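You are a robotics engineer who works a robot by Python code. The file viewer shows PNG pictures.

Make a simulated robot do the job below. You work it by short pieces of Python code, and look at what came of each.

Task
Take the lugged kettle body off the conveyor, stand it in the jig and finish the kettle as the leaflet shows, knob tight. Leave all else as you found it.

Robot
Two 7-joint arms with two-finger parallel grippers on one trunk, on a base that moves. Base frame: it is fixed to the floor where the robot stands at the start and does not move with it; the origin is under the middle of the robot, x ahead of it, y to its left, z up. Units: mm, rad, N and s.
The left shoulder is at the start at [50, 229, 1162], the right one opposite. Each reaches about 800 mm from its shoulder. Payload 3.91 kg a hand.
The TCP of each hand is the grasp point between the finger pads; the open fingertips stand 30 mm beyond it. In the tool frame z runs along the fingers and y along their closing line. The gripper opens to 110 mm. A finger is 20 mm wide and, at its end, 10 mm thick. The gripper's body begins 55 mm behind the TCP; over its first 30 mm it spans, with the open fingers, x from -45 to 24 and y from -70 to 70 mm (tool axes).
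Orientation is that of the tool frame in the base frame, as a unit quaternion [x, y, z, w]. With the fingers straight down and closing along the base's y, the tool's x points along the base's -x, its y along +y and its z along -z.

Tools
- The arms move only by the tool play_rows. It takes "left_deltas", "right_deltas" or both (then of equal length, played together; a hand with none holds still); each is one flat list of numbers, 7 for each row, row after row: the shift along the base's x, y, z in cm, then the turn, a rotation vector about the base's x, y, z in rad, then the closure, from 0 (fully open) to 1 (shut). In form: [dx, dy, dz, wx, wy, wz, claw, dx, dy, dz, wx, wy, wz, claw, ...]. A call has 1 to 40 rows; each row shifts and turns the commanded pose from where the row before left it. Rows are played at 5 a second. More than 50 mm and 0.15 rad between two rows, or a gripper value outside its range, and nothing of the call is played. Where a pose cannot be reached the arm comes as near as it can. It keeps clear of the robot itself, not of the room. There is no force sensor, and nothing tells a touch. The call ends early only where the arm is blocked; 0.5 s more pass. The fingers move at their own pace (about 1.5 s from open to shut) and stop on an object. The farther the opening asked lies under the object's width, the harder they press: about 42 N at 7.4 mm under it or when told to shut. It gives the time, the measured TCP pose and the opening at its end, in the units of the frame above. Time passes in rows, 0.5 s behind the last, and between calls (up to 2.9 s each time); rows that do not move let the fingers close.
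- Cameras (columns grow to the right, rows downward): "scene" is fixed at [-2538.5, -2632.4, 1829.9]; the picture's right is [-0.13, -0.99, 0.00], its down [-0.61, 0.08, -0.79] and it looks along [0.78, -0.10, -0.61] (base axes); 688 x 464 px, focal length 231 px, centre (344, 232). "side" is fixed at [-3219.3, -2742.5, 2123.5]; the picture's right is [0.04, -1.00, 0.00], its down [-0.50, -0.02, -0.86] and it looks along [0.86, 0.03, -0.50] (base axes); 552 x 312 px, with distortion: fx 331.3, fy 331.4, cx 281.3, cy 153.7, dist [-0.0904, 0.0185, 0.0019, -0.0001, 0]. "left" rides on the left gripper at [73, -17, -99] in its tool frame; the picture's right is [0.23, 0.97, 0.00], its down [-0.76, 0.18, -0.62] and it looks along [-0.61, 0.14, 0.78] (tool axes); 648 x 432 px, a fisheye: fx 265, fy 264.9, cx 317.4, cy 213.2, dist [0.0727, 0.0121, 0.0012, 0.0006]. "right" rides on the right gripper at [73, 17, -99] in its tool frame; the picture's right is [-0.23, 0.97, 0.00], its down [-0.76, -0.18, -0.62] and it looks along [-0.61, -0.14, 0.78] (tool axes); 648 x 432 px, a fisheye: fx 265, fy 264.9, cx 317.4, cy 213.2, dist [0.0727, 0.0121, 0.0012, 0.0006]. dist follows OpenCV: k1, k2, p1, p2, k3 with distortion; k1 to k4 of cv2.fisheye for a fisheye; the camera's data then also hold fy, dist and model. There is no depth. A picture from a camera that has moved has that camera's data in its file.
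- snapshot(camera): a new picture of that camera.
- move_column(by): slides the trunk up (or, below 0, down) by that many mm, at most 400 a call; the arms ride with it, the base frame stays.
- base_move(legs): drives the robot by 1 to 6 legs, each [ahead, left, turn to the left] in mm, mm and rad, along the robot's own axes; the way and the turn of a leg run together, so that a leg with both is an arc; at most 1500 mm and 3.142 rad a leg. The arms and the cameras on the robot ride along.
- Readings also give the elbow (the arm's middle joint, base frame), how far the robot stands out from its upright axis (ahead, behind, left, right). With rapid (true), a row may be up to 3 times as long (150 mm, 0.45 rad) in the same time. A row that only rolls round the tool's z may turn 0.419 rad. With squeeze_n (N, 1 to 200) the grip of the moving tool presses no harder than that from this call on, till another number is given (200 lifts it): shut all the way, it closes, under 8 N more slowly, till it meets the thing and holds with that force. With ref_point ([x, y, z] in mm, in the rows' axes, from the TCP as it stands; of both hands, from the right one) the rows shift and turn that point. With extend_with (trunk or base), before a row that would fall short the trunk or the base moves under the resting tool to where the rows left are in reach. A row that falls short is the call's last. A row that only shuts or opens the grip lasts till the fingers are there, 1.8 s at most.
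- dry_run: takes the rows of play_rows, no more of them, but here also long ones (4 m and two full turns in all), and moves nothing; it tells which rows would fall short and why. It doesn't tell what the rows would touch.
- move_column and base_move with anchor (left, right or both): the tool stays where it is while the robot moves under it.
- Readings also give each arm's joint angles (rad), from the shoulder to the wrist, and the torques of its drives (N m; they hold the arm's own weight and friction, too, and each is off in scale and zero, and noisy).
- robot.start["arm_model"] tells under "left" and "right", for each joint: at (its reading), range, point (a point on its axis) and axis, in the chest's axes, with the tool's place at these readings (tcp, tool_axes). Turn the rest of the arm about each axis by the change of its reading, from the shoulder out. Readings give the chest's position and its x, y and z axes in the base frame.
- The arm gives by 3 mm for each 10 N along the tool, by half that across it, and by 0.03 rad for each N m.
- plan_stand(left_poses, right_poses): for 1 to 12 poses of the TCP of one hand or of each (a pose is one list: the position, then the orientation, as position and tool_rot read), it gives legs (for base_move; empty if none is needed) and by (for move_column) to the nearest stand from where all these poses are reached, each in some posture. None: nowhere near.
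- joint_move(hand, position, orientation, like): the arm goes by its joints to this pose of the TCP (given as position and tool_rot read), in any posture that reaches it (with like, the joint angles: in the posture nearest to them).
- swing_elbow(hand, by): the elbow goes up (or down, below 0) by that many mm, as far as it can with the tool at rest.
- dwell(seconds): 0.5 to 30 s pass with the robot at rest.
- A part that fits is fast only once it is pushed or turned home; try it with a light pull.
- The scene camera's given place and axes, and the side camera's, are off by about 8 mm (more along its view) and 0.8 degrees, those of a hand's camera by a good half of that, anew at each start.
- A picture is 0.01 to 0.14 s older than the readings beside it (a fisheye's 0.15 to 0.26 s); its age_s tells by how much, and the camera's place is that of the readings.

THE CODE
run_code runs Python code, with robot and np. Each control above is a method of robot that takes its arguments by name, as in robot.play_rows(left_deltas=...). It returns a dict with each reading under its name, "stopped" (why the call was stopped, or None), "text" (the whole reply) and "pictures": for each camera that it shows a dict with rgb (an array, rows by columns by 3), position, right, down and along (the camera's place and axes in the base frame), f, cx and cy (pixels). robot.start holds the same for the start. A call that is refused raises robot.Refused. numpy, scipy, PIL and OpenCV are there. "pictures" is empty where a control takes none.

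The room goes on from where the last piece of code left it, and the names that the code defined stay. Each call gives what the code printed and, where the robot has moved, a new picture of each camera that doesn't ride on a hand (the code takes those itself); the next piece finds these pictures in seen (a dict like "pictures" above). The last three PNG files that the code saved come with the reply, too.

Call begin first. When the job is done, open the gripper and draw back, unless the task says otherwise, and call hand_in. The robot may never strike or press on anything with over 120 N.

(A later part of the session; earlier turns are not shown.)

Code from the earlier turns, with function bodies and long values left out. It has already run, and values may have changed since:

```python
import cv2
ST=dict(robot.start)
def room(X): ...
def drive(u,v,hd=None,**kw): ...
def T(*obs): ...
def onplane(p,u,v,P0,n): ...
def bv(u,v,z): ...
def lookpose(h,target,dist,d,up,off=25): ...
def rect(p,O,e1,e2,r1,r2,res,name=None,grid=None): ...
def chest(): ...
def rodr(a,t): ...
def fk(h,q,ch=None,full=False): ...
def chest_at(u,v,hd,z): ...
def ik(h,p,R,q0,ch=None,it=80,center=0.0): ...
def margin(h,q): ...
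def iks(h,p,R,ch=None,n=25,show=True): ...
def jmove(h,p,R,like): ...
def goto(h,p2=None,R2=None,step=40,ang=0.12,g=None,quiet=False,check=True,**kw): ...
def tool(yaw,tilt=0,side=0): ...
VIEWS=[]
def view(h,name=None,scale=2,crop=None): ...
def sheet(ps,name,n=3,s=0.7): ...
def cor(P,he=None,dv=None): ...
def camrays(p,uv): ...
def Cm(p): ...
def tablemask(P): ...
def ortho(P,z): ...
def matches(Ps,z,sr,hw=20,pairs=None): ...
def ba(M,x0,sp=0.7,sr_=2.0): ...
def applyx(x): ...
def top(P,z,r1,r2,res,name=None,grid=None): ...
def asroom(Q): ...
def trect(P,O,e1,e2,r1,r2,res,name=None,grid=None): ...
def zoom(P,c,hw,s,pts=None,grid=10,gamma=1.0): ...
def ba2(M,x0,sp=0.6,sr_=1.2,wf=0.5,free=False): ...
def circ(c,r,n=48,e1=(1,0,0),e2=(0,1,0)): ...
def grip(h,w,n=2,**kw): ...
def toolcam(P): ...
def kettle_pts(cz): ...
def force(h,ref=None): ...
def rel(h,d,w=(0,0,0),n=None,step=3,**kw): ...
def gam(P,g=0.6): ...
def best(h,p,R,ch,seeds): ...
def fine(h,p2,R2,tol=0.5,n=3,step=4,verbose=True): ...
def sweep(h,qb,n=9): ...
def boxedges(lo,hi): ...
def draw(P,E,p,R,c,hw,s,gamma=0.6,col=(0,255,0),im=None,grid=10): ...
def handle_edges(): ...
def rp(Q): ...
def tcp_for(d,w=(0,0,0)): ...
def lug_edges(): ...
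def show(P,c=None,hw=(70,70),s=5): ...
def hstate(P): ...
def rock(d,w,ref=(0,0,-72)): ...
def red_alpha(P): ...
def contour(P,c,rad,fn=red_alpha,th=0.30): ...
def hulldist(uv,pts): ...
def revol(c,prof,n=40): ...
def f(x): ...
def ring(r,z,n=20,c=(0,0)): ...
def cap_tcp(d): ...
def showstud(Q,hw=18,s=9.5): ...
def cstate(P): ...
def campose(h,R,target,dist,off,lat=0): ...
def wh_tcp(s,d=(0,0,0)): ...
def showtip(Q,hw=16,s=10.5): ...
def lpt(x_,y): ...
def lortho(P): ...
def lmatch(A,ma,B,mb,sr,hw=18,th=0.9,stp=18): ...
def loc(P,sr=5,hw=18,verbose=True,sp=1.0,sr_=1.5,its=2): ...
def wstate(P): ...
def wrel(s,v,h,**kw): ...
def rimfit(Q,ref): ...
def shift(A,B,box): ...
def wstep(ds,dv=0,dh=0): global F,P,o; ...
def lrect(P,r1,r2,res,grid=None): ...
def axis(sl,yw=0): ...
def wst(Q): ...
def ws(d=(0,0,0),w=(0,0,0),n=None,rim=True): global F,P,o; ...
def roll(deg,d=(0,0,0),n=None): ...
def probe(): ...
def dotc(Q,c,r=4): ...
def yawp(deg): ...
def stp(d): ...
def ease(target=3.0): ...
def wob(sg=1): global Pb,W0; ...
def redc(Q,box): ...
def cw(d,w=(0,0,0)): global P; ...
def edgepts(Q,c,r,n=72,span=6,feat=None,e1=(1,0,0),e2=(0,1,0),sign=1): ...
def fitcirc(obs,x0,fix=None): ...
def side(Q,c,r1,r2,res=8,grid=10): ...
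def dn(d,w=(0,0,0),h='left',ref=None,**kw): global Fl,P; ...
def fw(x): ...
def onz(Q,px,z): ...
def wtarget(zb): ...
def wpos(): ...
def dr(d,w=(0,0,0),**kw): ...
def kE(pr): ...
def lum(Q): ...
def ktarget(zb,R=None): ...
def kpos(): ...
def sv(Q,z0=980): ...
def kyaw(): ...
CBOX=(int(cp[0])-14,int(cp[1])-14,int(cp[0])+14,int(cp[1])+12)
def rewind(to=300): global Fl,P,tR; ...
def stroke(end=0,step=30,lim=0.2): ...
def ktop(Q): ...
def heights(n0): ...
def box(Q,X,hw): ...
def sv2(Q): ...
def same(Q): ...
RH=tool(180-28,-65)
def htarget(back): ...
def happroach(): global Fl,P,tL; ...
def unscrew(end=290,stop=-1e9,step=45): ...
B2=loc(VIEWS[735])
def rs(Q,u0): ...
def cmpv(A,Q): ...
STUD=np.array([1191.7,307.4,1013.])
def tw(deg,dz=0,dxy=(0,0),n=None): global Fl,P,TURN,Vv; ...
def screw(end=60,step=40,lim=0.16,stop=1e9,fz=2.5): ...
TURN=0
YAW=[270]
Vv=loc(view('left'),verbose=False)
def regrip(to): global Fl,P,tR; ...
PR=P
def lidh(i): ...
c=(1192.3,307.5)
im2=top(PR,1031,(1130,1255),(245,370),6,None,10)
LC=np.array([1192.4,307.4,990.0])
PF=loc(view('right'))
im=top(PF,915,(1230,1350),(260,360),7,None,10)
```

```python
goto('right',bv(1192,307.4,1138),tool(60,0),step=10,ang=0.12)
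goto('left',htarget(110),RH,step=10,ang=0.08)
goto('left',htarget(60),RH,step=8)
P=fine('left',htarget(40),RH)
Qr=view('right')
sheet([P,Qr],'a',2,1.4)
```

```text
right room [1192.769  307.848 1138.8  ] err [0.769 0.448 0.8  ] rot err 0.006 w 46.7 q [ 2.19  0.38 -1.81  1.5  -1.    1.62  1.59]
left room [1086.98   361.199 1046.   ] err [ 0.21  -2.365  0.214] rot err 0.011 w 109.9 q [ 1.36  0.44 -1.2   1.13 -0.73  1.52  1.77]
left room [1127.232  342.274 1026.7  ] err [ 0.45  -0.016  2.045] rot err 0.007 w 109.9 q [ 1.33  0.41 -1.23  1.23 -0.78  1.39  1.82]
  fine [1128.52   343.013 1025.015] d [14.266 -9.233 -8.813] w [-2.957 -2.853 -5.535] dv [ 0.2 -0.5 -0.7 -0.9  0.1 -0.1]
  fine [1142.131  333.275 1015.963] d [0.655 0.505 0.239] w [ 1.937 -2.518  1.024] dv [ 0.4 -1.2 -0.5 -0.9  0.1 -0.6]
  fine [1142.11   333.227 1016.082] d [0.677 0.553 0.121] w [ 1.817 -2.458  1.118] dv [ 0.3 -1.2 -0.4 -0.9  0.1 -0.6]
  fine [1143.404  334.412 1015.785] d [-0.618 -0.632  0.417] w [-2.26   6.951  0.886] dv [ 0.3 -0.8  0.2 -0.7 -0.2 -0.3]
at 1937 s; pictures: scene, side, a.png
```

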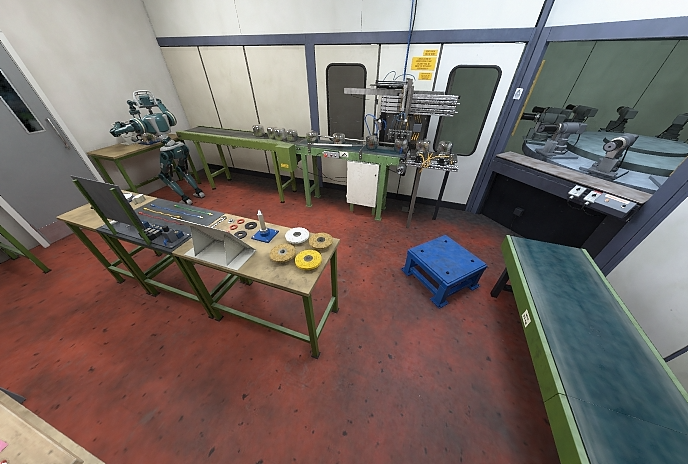

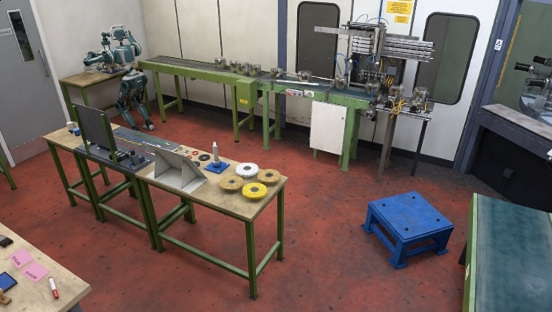

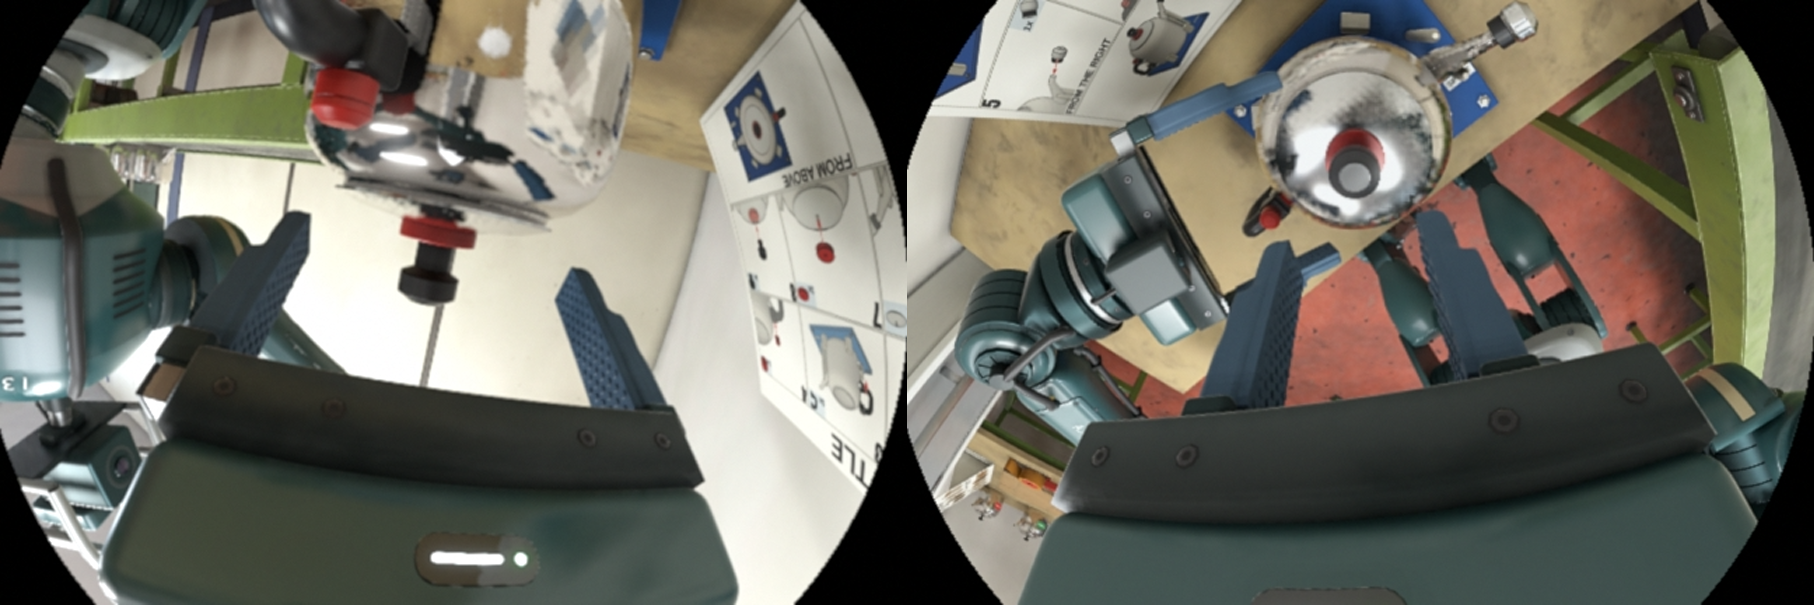

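```python
happroach()
Qr=view('right')
sheet([P,Qr],'a',2,1.4)
```

```text
loc: few matches 4
loc: few matches 5
loc: few matches 5
TCP [1162.2  323.6 1006.7] tilt [ 800. -427.] F [-0.   0.1  0.1] t567 [0.05 0.05 0.02]
loc: few matches 5
TCP [1165.7  321.1 1003.7] tilt [ 800. -427.] F [-0.5 -0.9  0.3] t567 [0.03 0.03 0.02]
loc: few matches 4
TCP [1168.7  320.5 1001.7] tilt [ 804. -420.] F [-0.3 -0.9  0.1] t567 [0.01 0.05 0.03]
loc: few matches 5
TCP [1172.6  317.6 1001.6] tilt [ 799. -422.] F [-0.1 -0.1 -0.4] t567 [0.02 0.02 0.03]
TCP [1172.2  317.4 1000.1] tilt [ 799. -427.] F [ 0.4 -0.6 -0.2] t567 [0.   0.04 0.06]
TCP [1174.5  315.4  998.3] tilt [ 800. -427.] F [-0.1 -0.2 -0. ] t567 [0.01 0.06 0.06]
off [-0.284 -1.321 -1.042]
at 1950 s; pictures: scene, side, a.png
```

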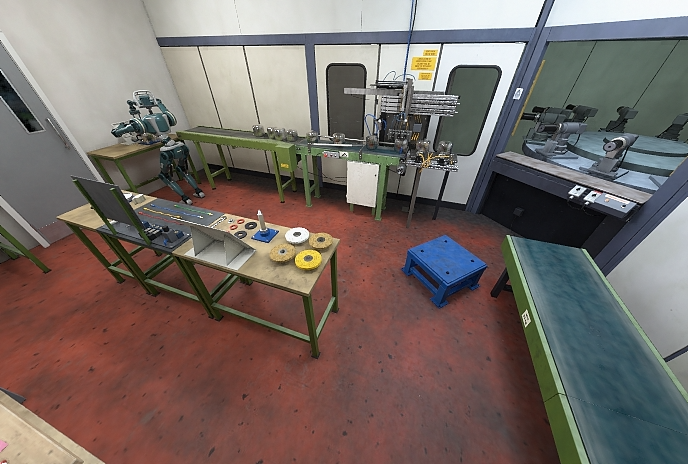

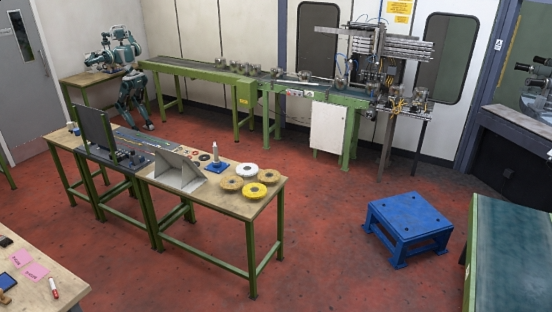

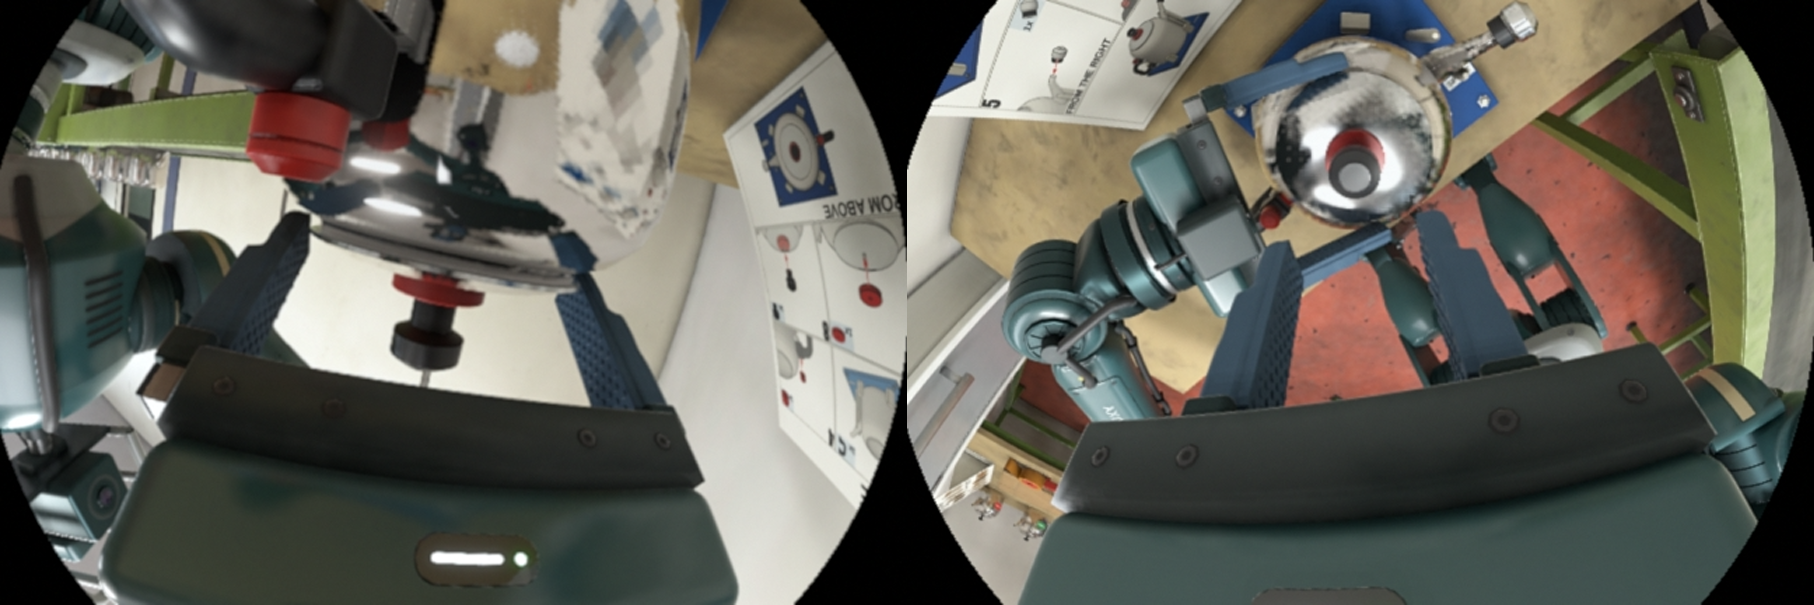

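```python
dn((0.4,0.9,0));print('off',room(P['true'][0]-htarget(0)))
tL=force('left')
grip('left',0,2,squeeze_n=6);print(force('left',tL))
grip('left',0,2,squeeze_n=30);print(force('left',tL))
P=loc(view('left'),verbose=False);print('off',room(P['true'][0]-htarget(0)))
Qr=view('right')
sheet([P,Qr],'a',2,1.4)
```

```text
TCP [1176.6  316.6  998.6] tilt [ 800. -426.] F [ 0.1 -0.6 -0.6] t567 [0.03 0.03 0.05]
off [ 1.827 -0.133 -0.722]
left width 104.9
[-0.2 -0.3  0.3]
left width 104.5
[ 0.4 -0.4  0.2]
off [ 1.375  0.423 -1.18 ]
at 1954 s; pictures: scene, side, a.png
```

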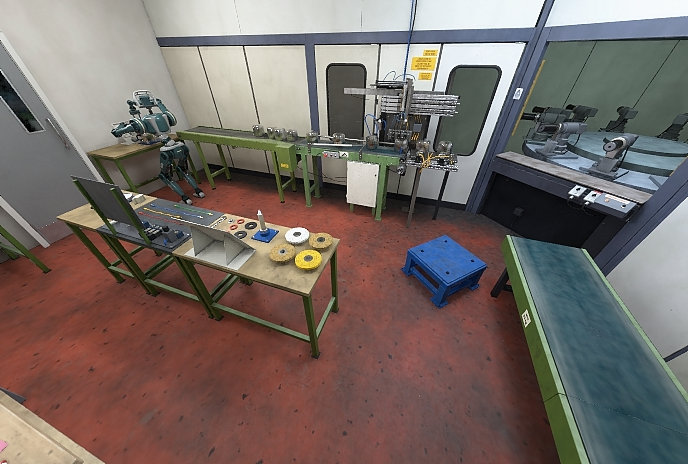

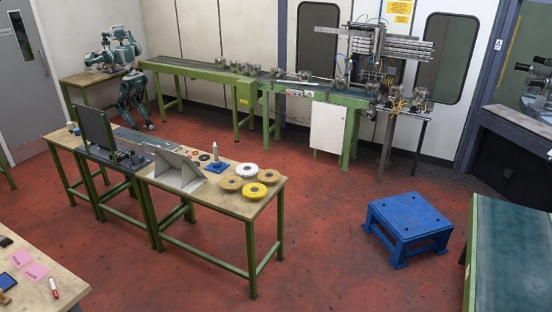

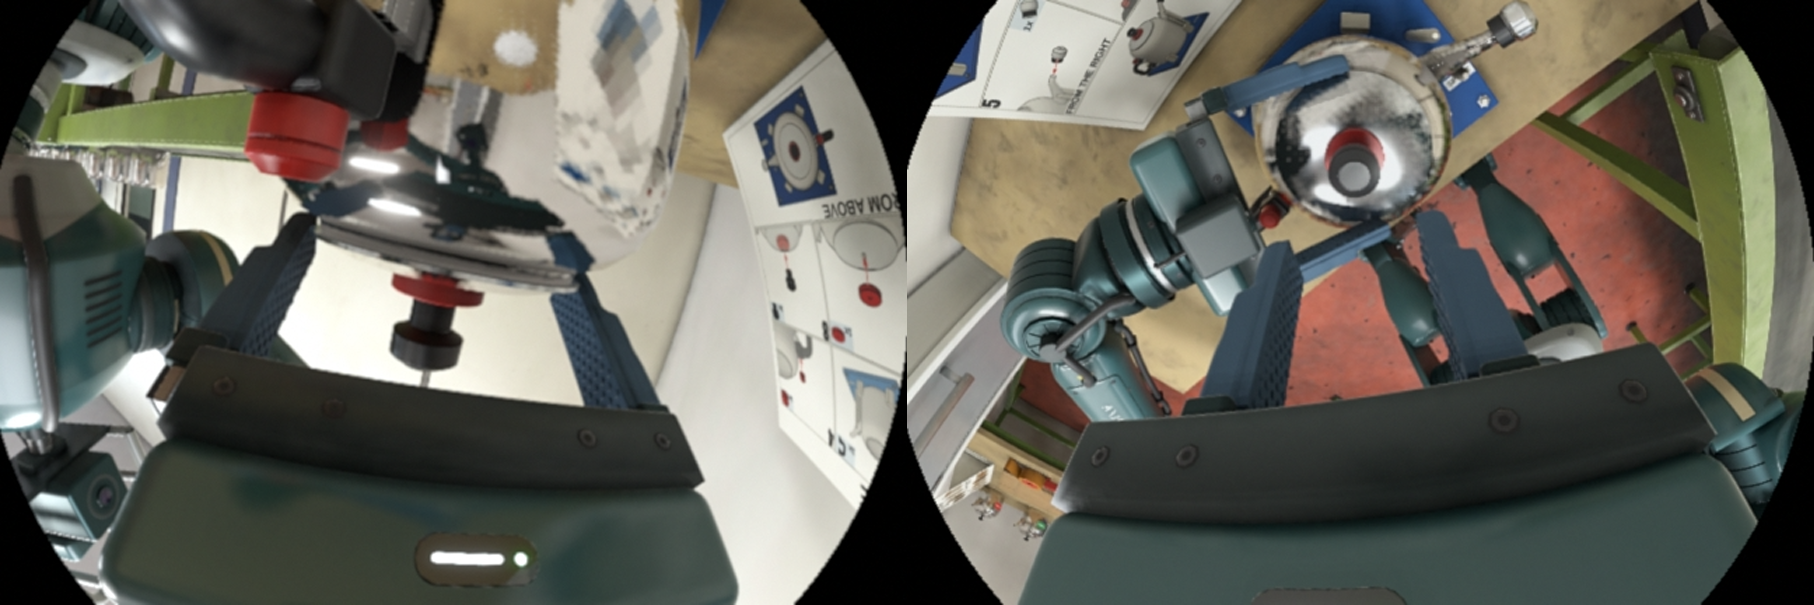

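```python
W0=Qr
ref=(bv(*LC)-P['true'][0]);print(ref)
for k in range(2):
    rel('left',(0,0,0),(0,0,np.radians(0.8)),n=3,ref_point=[float(x) for x in ref])
    P=loc(view('left'),verbose=False);print('F',force('left',tL),'t',np.round(force('left')-tL,2),'yaw',np.round(room((P['true'][1]*RH.inv()).as_rotvec())*57.3,2))
Qr=view('right')
W1=Qr
sheet([zoom(W0,(370,0,470,80),6) if False else cv2.resize(W0['rgb'][0:90,340:470],None,fx=7,fy=7,interpolation=cv2.INTER_CUBIC),cv2.resize(W1['rgb'][0:90,340:470],None,fx=7,fy=7,interpolation=cv2.INTER_CUBIC)],'a',2,1)
```

```text
[ 10.215 -15.962  -8.117]
F [-0.3 -0.2  0.5] t [-0.33 -0.17 -0.11 -0.11  0.04  0.    0.01] yaw [-0.07  0.06  0.71]
F [ 1.  -1.   0.2] t [-0.21  0.45  0.11 -0.5  -0.14  0.06  0.01] yaw [-0.11  0.1   1.63]
at 1957 s; pictures: scene, side, a.png
```

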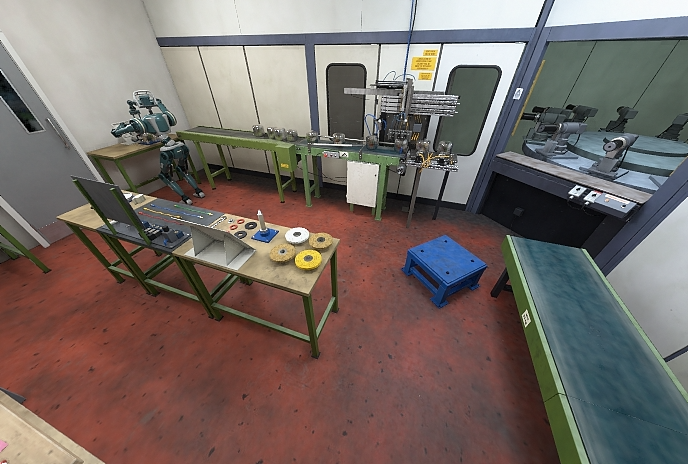

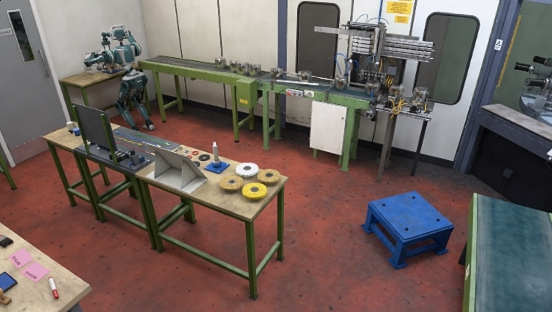

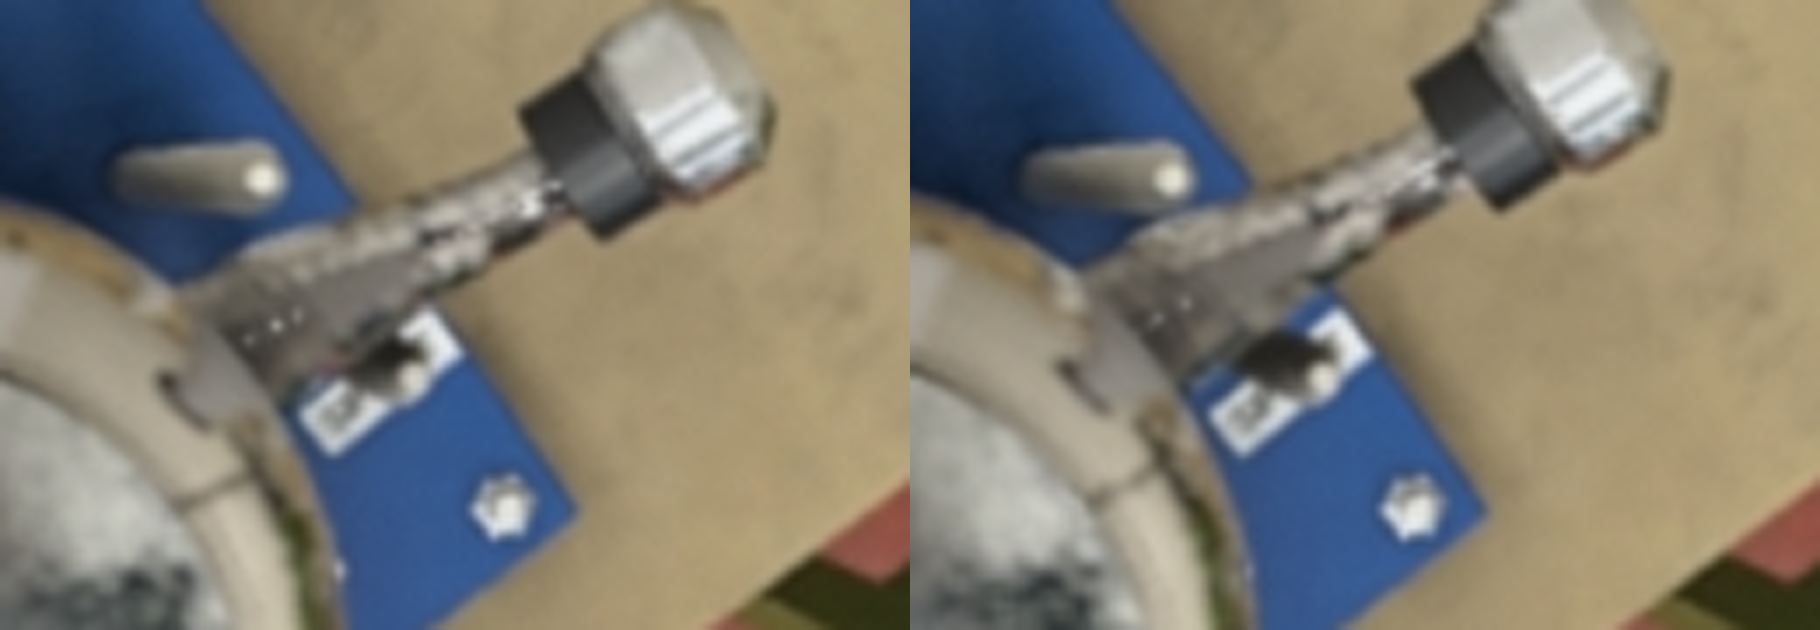

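```python
PR=loc(Qr)
im2=top(PR,1031,(1172,1212),(288,328),16,None,5)
c=(1192.4,307.4)
cv2.circle(im2,(int((c[0]-1172)*16),int((328-c[1])*16)),int(8.8*16),(0,255,0),1)
print(YAW,kyaw())
rel('right',(0,0,0),(0,0,np.radians(290-60)),n=16);YAW[0]=290
PR2=loc(view('right'))
im3=top(PR2,1031,(1172,1212),(288,328),16,None,5)
cv2.circle(im3,(int((c[0]-1172)*16),int((328-c[1])*16)),int(8.8*16),(0,255,0),1)
sheet([im2,im3],'a',2,1);print(kyaw(),ST['right_joint angles'])
```

```text
loc n 15 31 res 0.10 dv [ 0.209 -0.732  0.409 -0.545 -0.221  0.017] sd [0.397 0.509 0.282] TCP [1192.777  307.697 1138.064]
[60] 60.01682934134251
loc n 172 43 res 0.12 dv [-0.568  0.669 -0.674 -2.121  0.168  1.052] sd [0.31  0.326 0.15 ] TCP [1191.074  308.481 1136.959]
-70.18601827985344 [1.979, 0.398, -1.517, 1.511, -1.201, 1.791, -2.323]
at 1961 s; pictures: scene, side, a.png
```

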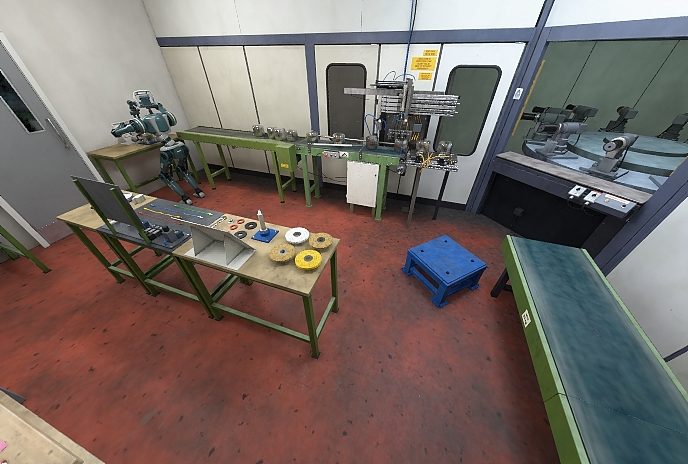

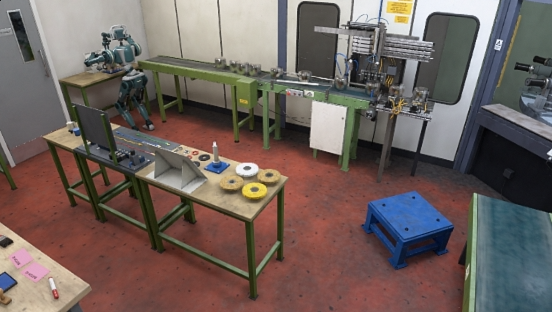

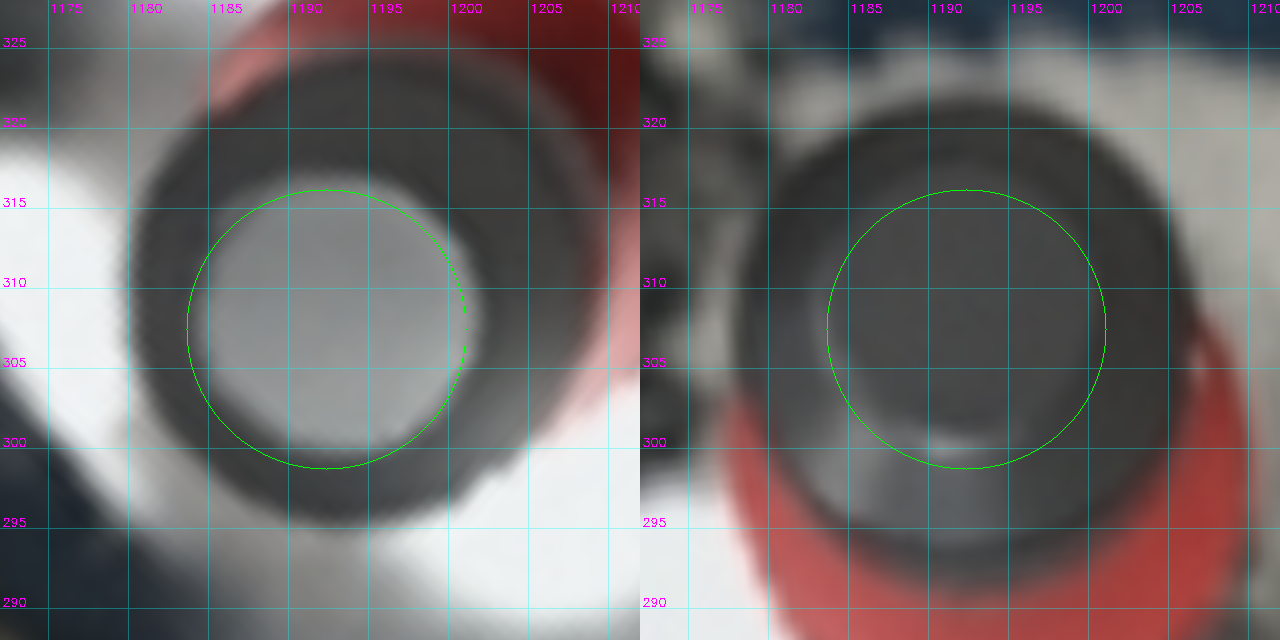

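```python
STUD[0],STUD[1]=1192.7,308.6
zk=1004.3-TURN/360;Rk=tool(290,0)
goto('right',ktarget(zk+40,Rk),Rk,step=10)
P=fine('right',ktarget(zk+20,Rk),Rk,n=2,tol=0.4,verbose=False)
P=fine('right',ktarget(zk,Rk),Rk,n=3,tol=0.4,verbose=False)
tR=force('right');tL=force('left');print('before grip',np.round(kpos(),1),'q',np.round(ST['right_joint angles'],2))
grip('right',0,2,squeeze_n=6);grip('right',0,2,squeeze_n=200)
Fl=force('right',tR);print('F',Fl,'FL',force('left',tL),'left w',ST['left_width'])
Vb=view('left');Qr=view('right');print(CBOX)
sheet([Vb,Qr],'a',2,1.4)
```

```text
right room [1194.019  307.35  1084.8  ] err [ 1.11  -1.113  0.461] rot err 0.008 w 46.7 q [ 1.92  0.43 -1.58  1.6  -1.25  1.7  -2.31]
before grip [1192.6  308.5  999.6] q [ 1.85  0.45 -1.61  1.66 -1.32  1.63 -2.28]
right width 29.2
right width 28.5
F [-0.7  0.2 -0.2] FL [ 0.1 -0.7  0. ] left w 104.5
(314, 102, 342, 128)
at 1974 s; pictures: scene, side, a.png
```

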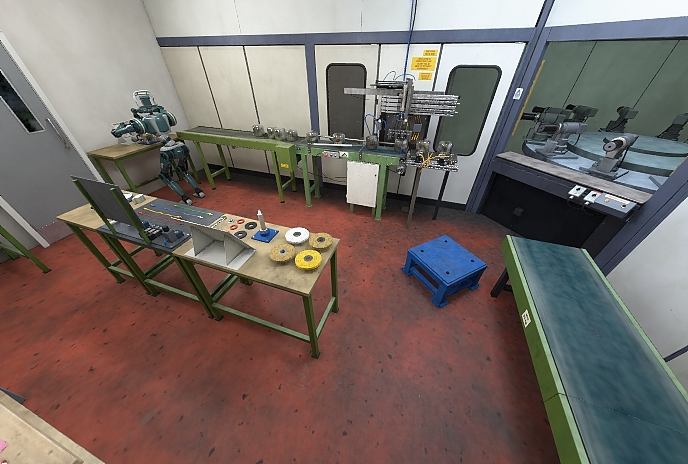

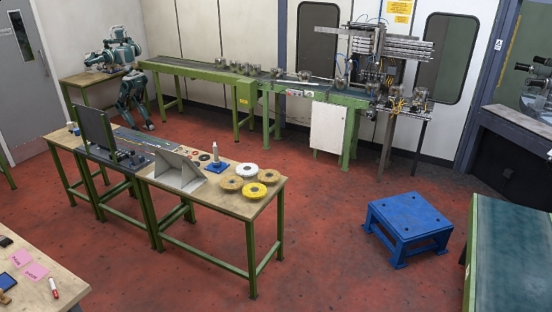

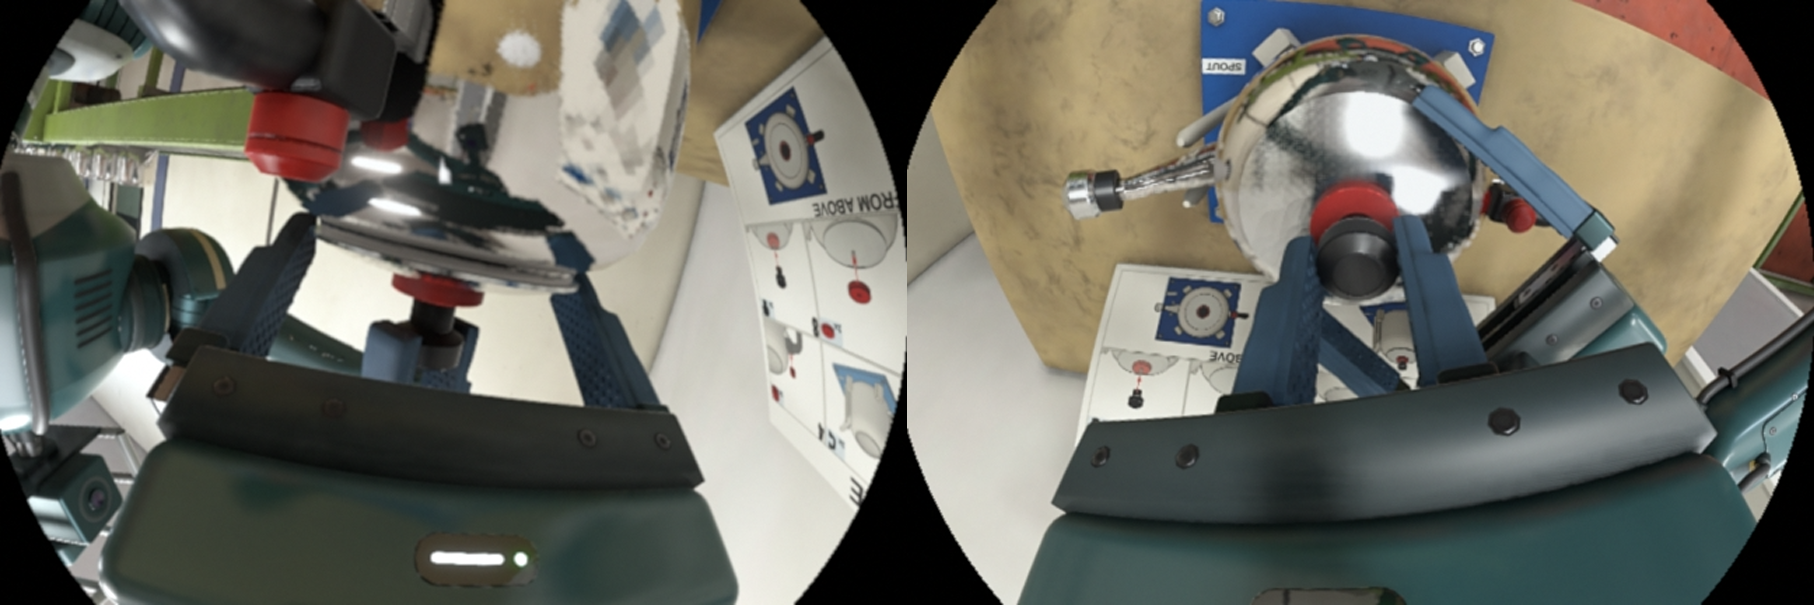

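```python
CBOX0=CBOX;CBOX=(185,75,245,130)
LOG=[]
def tstep(deg=15):
    t7=tw(deg,dz=float(np.clip((Fl[2]-2.5)*0.12,-0.4,0.3))-deg/360)
    t7b=np.mean([t7,force('right')[6]])
    print('    left F',force('left',tL),'dt',np.round((force('left')-tL)[4:],2),'w',ST['left_width'],ST['right_width'],'t7b %.2f'%force('right')[6]);LOG.append((TURN,t7,force('right')[6]));return t7
for k in range(9):
    t=tstep()
    if t>0.36: break
Qr=view('right')
sheet([Vv,Qr],'a',2,1.4)
```

```text
turn 1405 yaw -85 knob [1192.   308.8  999.7] F [-0.2  0.3  0.4] t7 0.25 cap px [0.17 0.  ]
    left F [ 0.1 -0.  -0.2] dt [ 0.01 -0.07  0.1 ] w 104.5 28.5 t7b 0.16
turn 1420 yaw -100 knob [1192.1  308.8  999.6] F [ 0.2 -0.5  2.3] t7 0.28 cap px [0.17 0.  ]
    left F [0.4 0.2 0.2] dt [ 0.12 -0.02  0.11] w 104.5 28.5 t7b 0.15
turn 1435 yaw -115 knob [1192.3  309.2  999.3] F [-0.1 -0.2  0.4] t7 0.32 cap px [0.33 0.17]
    left F [ 0.3 -0.1 -0.1] dt [ 0.05 -0.14  0.14] w 104.5 28.5 t7b 0.14
turn 1450 yaw -130 knob [1191.8  309.1  999.5] F [ 0.4 -0.7 -0.2] t7 0.36 cap px [0.33 0.  ]
    left F [ 0.   0.1 -0.1] dt [ 0.03 -0.23  0.18] w 104.5 28.5 t7b 0.17
turn 1465 yaw -145 knob [1192.4  309.2  998.8] F [-0.1 -0.7  2.7] t7 0.41 cap px [0.33 0.  ]
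    left F [ 0.1  0.2 -0.2] dt [ 0.12 -0.1   0.17] w 104.5 28.5 t7b 0.22
at 1984 s; pictures: scene, side, a.png
```

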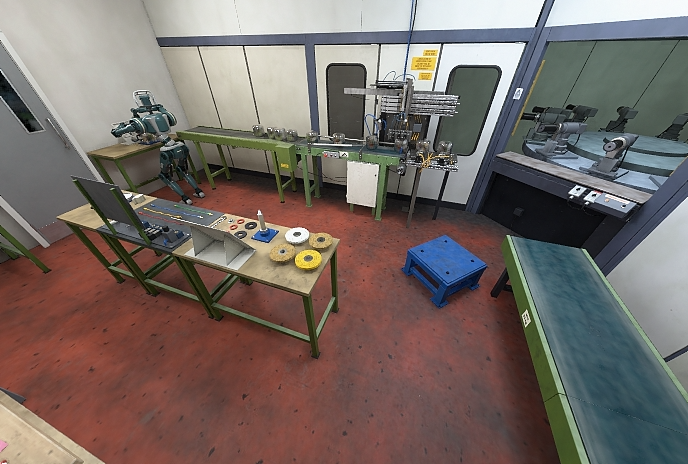

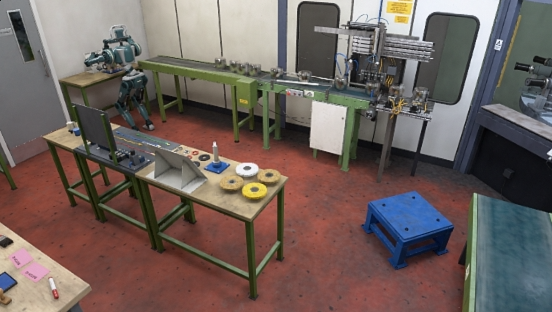

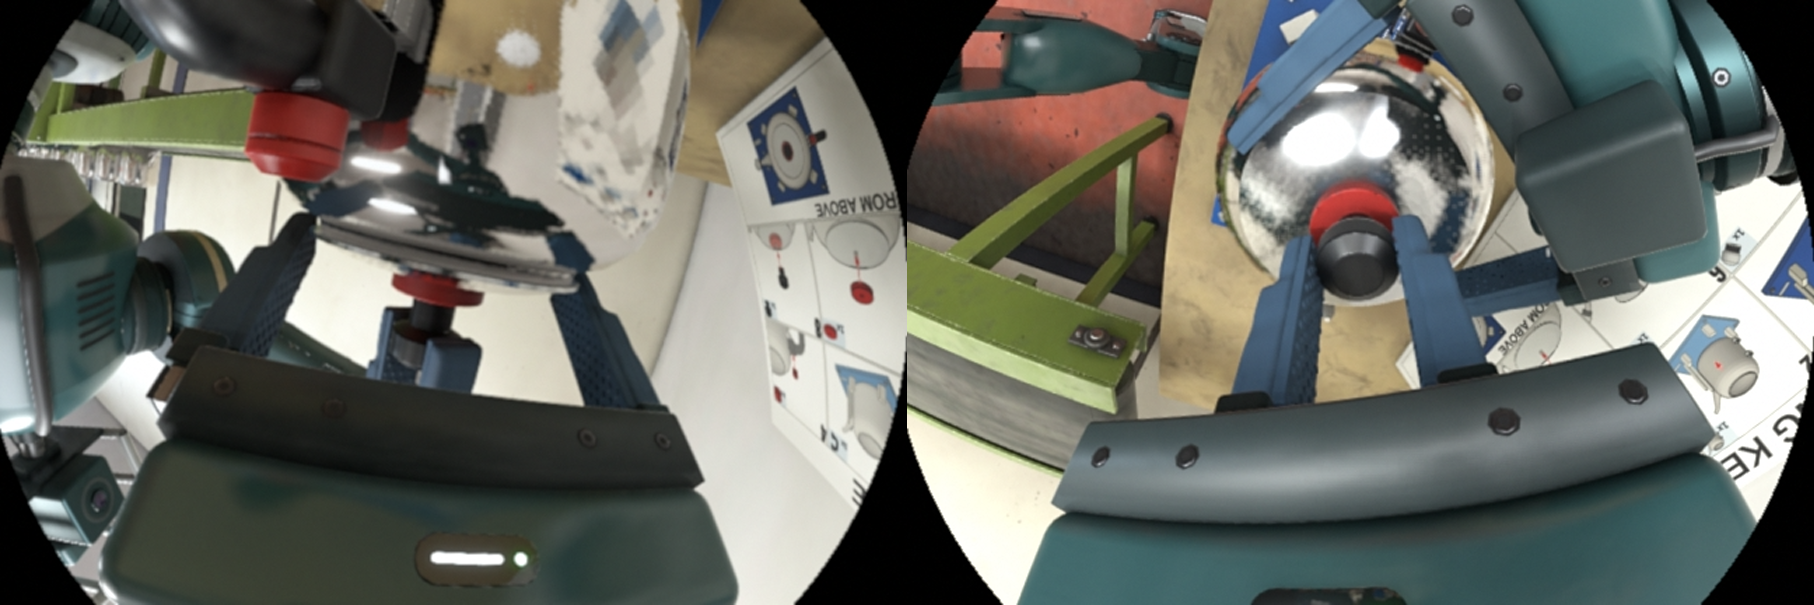

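```python
last=0.41
for k in range(8):
    t=tstep(10)
    if t>0.58 or t-last>0.07 or t<last-0.05: break
    last=t
Qr=view('right')
sheet([Vv,Qr],'a',2,1.4)
```

```text
turn 1475 yaw -155 knob [1192.2  309.4  998.4] F [ 0.1 -0.5  2.6] t7 0.43 cap px [0.33 0.  ]
    left F [ 0.2  0.2 -0.6] dt [ 0.13 -0.21  0.2 ] w 104.5 28.5 t7b 0.24
turn 1485 yaw -165 knob [1192.3  308.6  998.5] F [-2.5 -0.7  2.8] t7 0.47 cap px [0.33 0.  ]
    left F [ 0.5 -0.3 -0.2] dt [ 0.08 -0.32  0.24] w 104.5 28.5 t7b 0.28
turn 1495 yaw -175 knob [1192.3  309.1  998.4] F [-0.2 -0.9  2.7] t7 0.49 cap px [0.33 0.17]
    left F [-0.  -0.8 -0.2] dt [ 0.   -0.36  0.23] w 104.5 28.5 t7b 0.26
turn 1505 yaw 175 knob [1192.1  308.9  998.5] F [-0.1 -1.2  0.5] t7 0.52 cap px [0.17 0.  ]
    left F [ 0.1 -1.  -0.3] dt [-0.06 -0.52  0.29] w 104.5 28.5 t7b 0.31
turn 1515 yaw 165 knob [1192.2  309.   998.8] F [-0.3 -1.5  2.8] t7 0.55 cap px [0.17 0.  ]
    left F [ 0.2 -0.6 -0.6] dt [ 0.   -0.38  0.26] w 104.5 28.5 t7b 0.28
turn 1525 yaw 155 knob [1192.7  308.9  998.9] F [-0.2 -1.   2.8] t7 0.55 cap px [ 0.17 -0.17]
    left F [-0.   0.4 -1.1] dt [ 0.19 -0.3   0.28] w 104.5 28.5 t7b 0.35
turn 1535 yaw 145 knob [1192.8  308.8  998.7] F [-0.  -2.   3.3] t7 0.56 cap px [ 0.17 -0.17]
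    left F [ 0.6 -0.7 -1. ] dt [ 0.13 -0.3   0.26] w 104.5 28.1 t7b 0.30
turn 1545 yaw 135 knob [1192.8  308.6  999. ] F [ 0.  -2.4  2.9] t7 0.62 cap px [ 0.17 -0.17]
    left F [-0.2 -0.  -0.8] dt [ 0.12 -0.43  0.33] w 104.5 28.1 t7b 0.33
at 1998 s; pictures: scene, side, a.png
```

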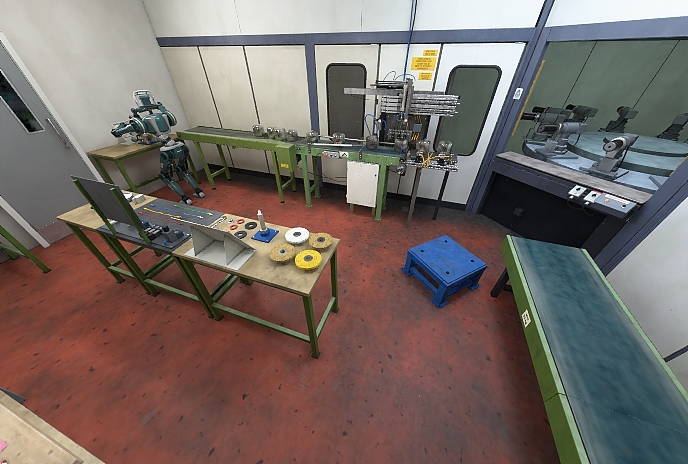

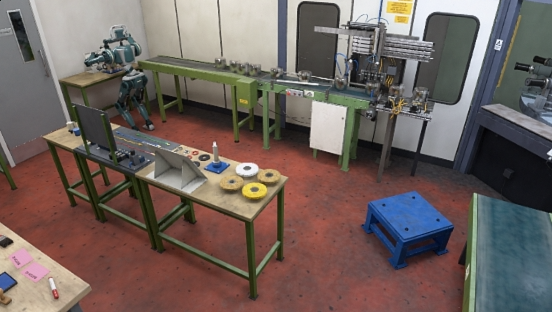

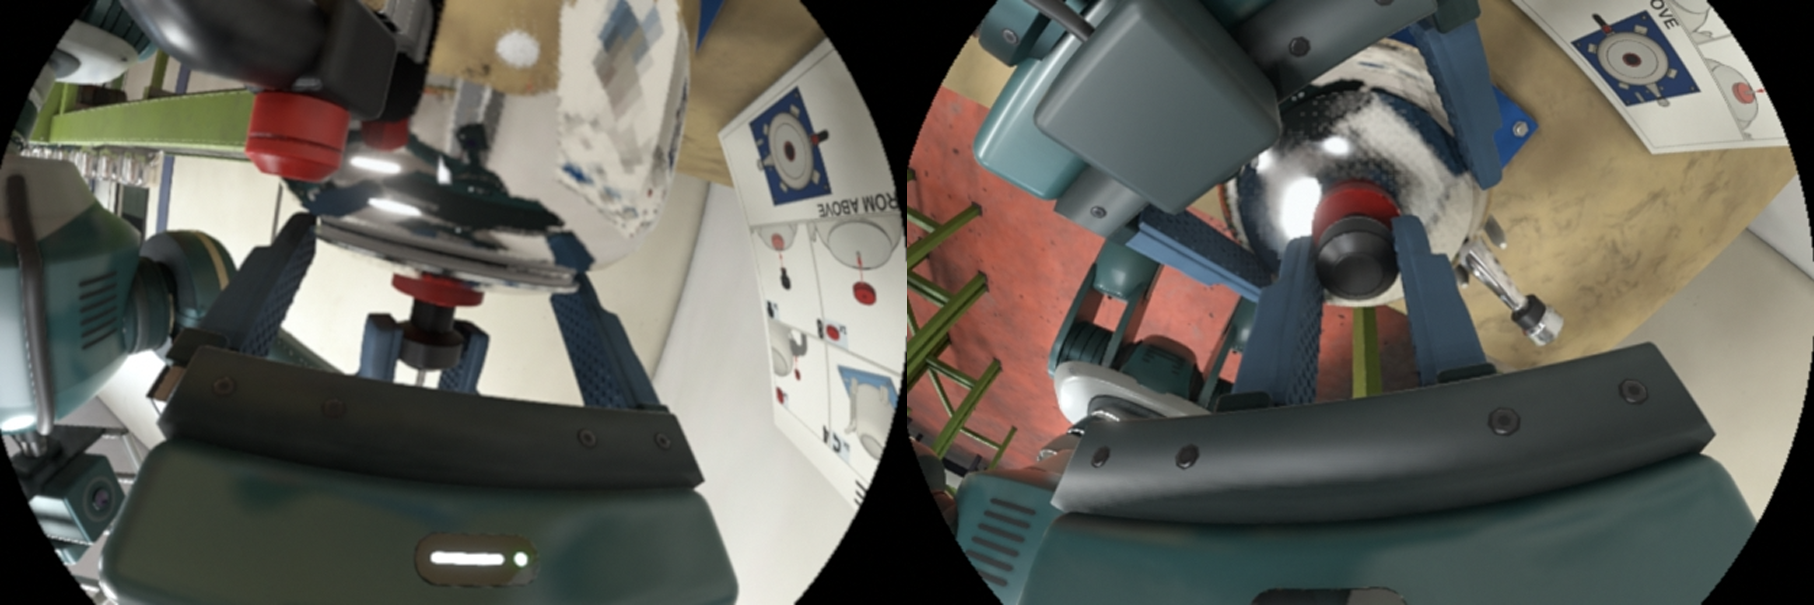

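```python
K0=Qr
t=tstep(10)
K1=view('right')
if 0.56<t<0.68:
    t=tstep(8)
K2=view('right')
sheet([cv2.resize(K['rgb'][125:225,272:372],None,fx=6,fy=6,interpolation=cv2.INTER_CUBIC) for K in (K0,K1,K2)],'a',3,1)
```

```text
turn 1555 yaw 125 knob [1192.9  308.9  998.7] F [-0.1 -5.5  0.4] t7 0.63 cap px [ 0.17 -0.5 ]
    left F [-0.   1.8 -0.6] dt [ 0.25 -0.14  0.27] w 104.5 28.1 t7b 0.39
turn 1563 yaw 117 knob [1192.6  308.8  999. ] F [ 1.5 -6.4  2.2] t7 0.69 cap px [ 0.17 -0.67]
    left F [-0.6  1.8 -1. ] dt [ 0.46 -0.23  0.29] w 104.5 28.1 t7b 0.43
at 2003 s; pictures: scene, side, a.png
```

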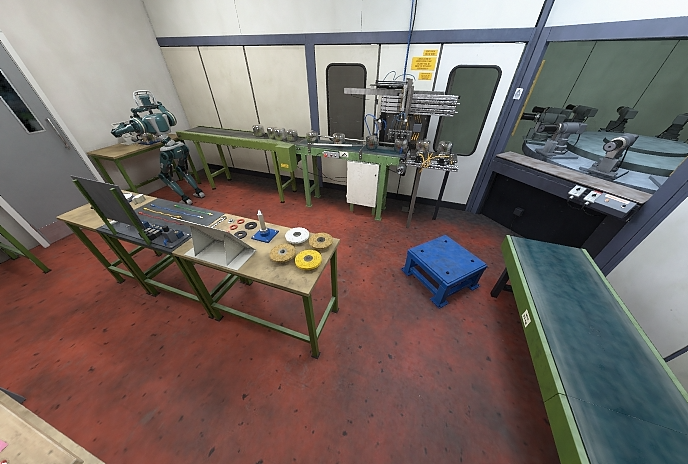

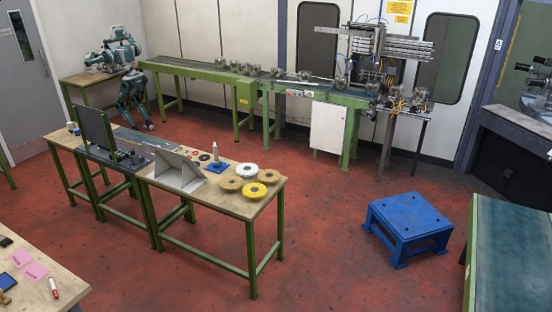

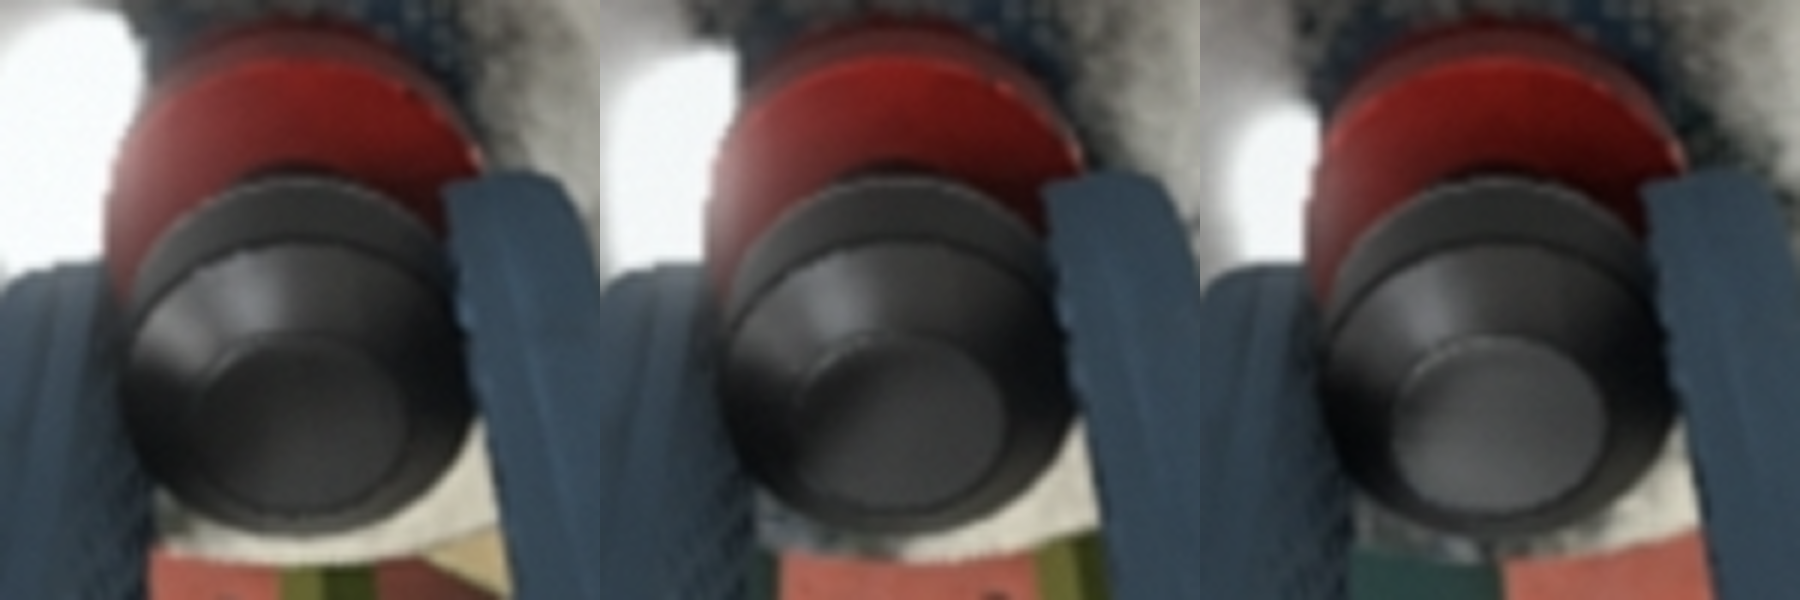

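```python
grip('right',46,2)
print('left F',force('left',tL))
rel('right',(0,0,45),step=10)
rel('right',(0,0,50),step=15)
goto('right',bv(1192,307.4,1138),tool(60,0),step=10,ang=0.12);YAW[0]=60
W2=view('right');Vv=view('left');print(shift(Vb,Vv,CBOX))
sheet([Vv,W2],'a',2,1.4)
sheet([cv2.resize(W['rgb'][0:90,340:470],None,fx=7,fy=7,interpolation=cv2.INTER_CUBIC) for W in (W1,W2)],'b',2,1)
```

```text
right width 46.2
left F [ 0.1 -0.1 -0.2]
right room [1192.773  308.743 1137.5  ] err [ 0.773  1.343 -0.5  ] rot err 0.005 w 46.2 q [ 2.31  0.34 -1.98  1.5  -0.88  1.53  1.52]
(array([ 0.17, -0.17]), 1.0)
at 2010 s; pictures: scene, side, a.png, b.png
```

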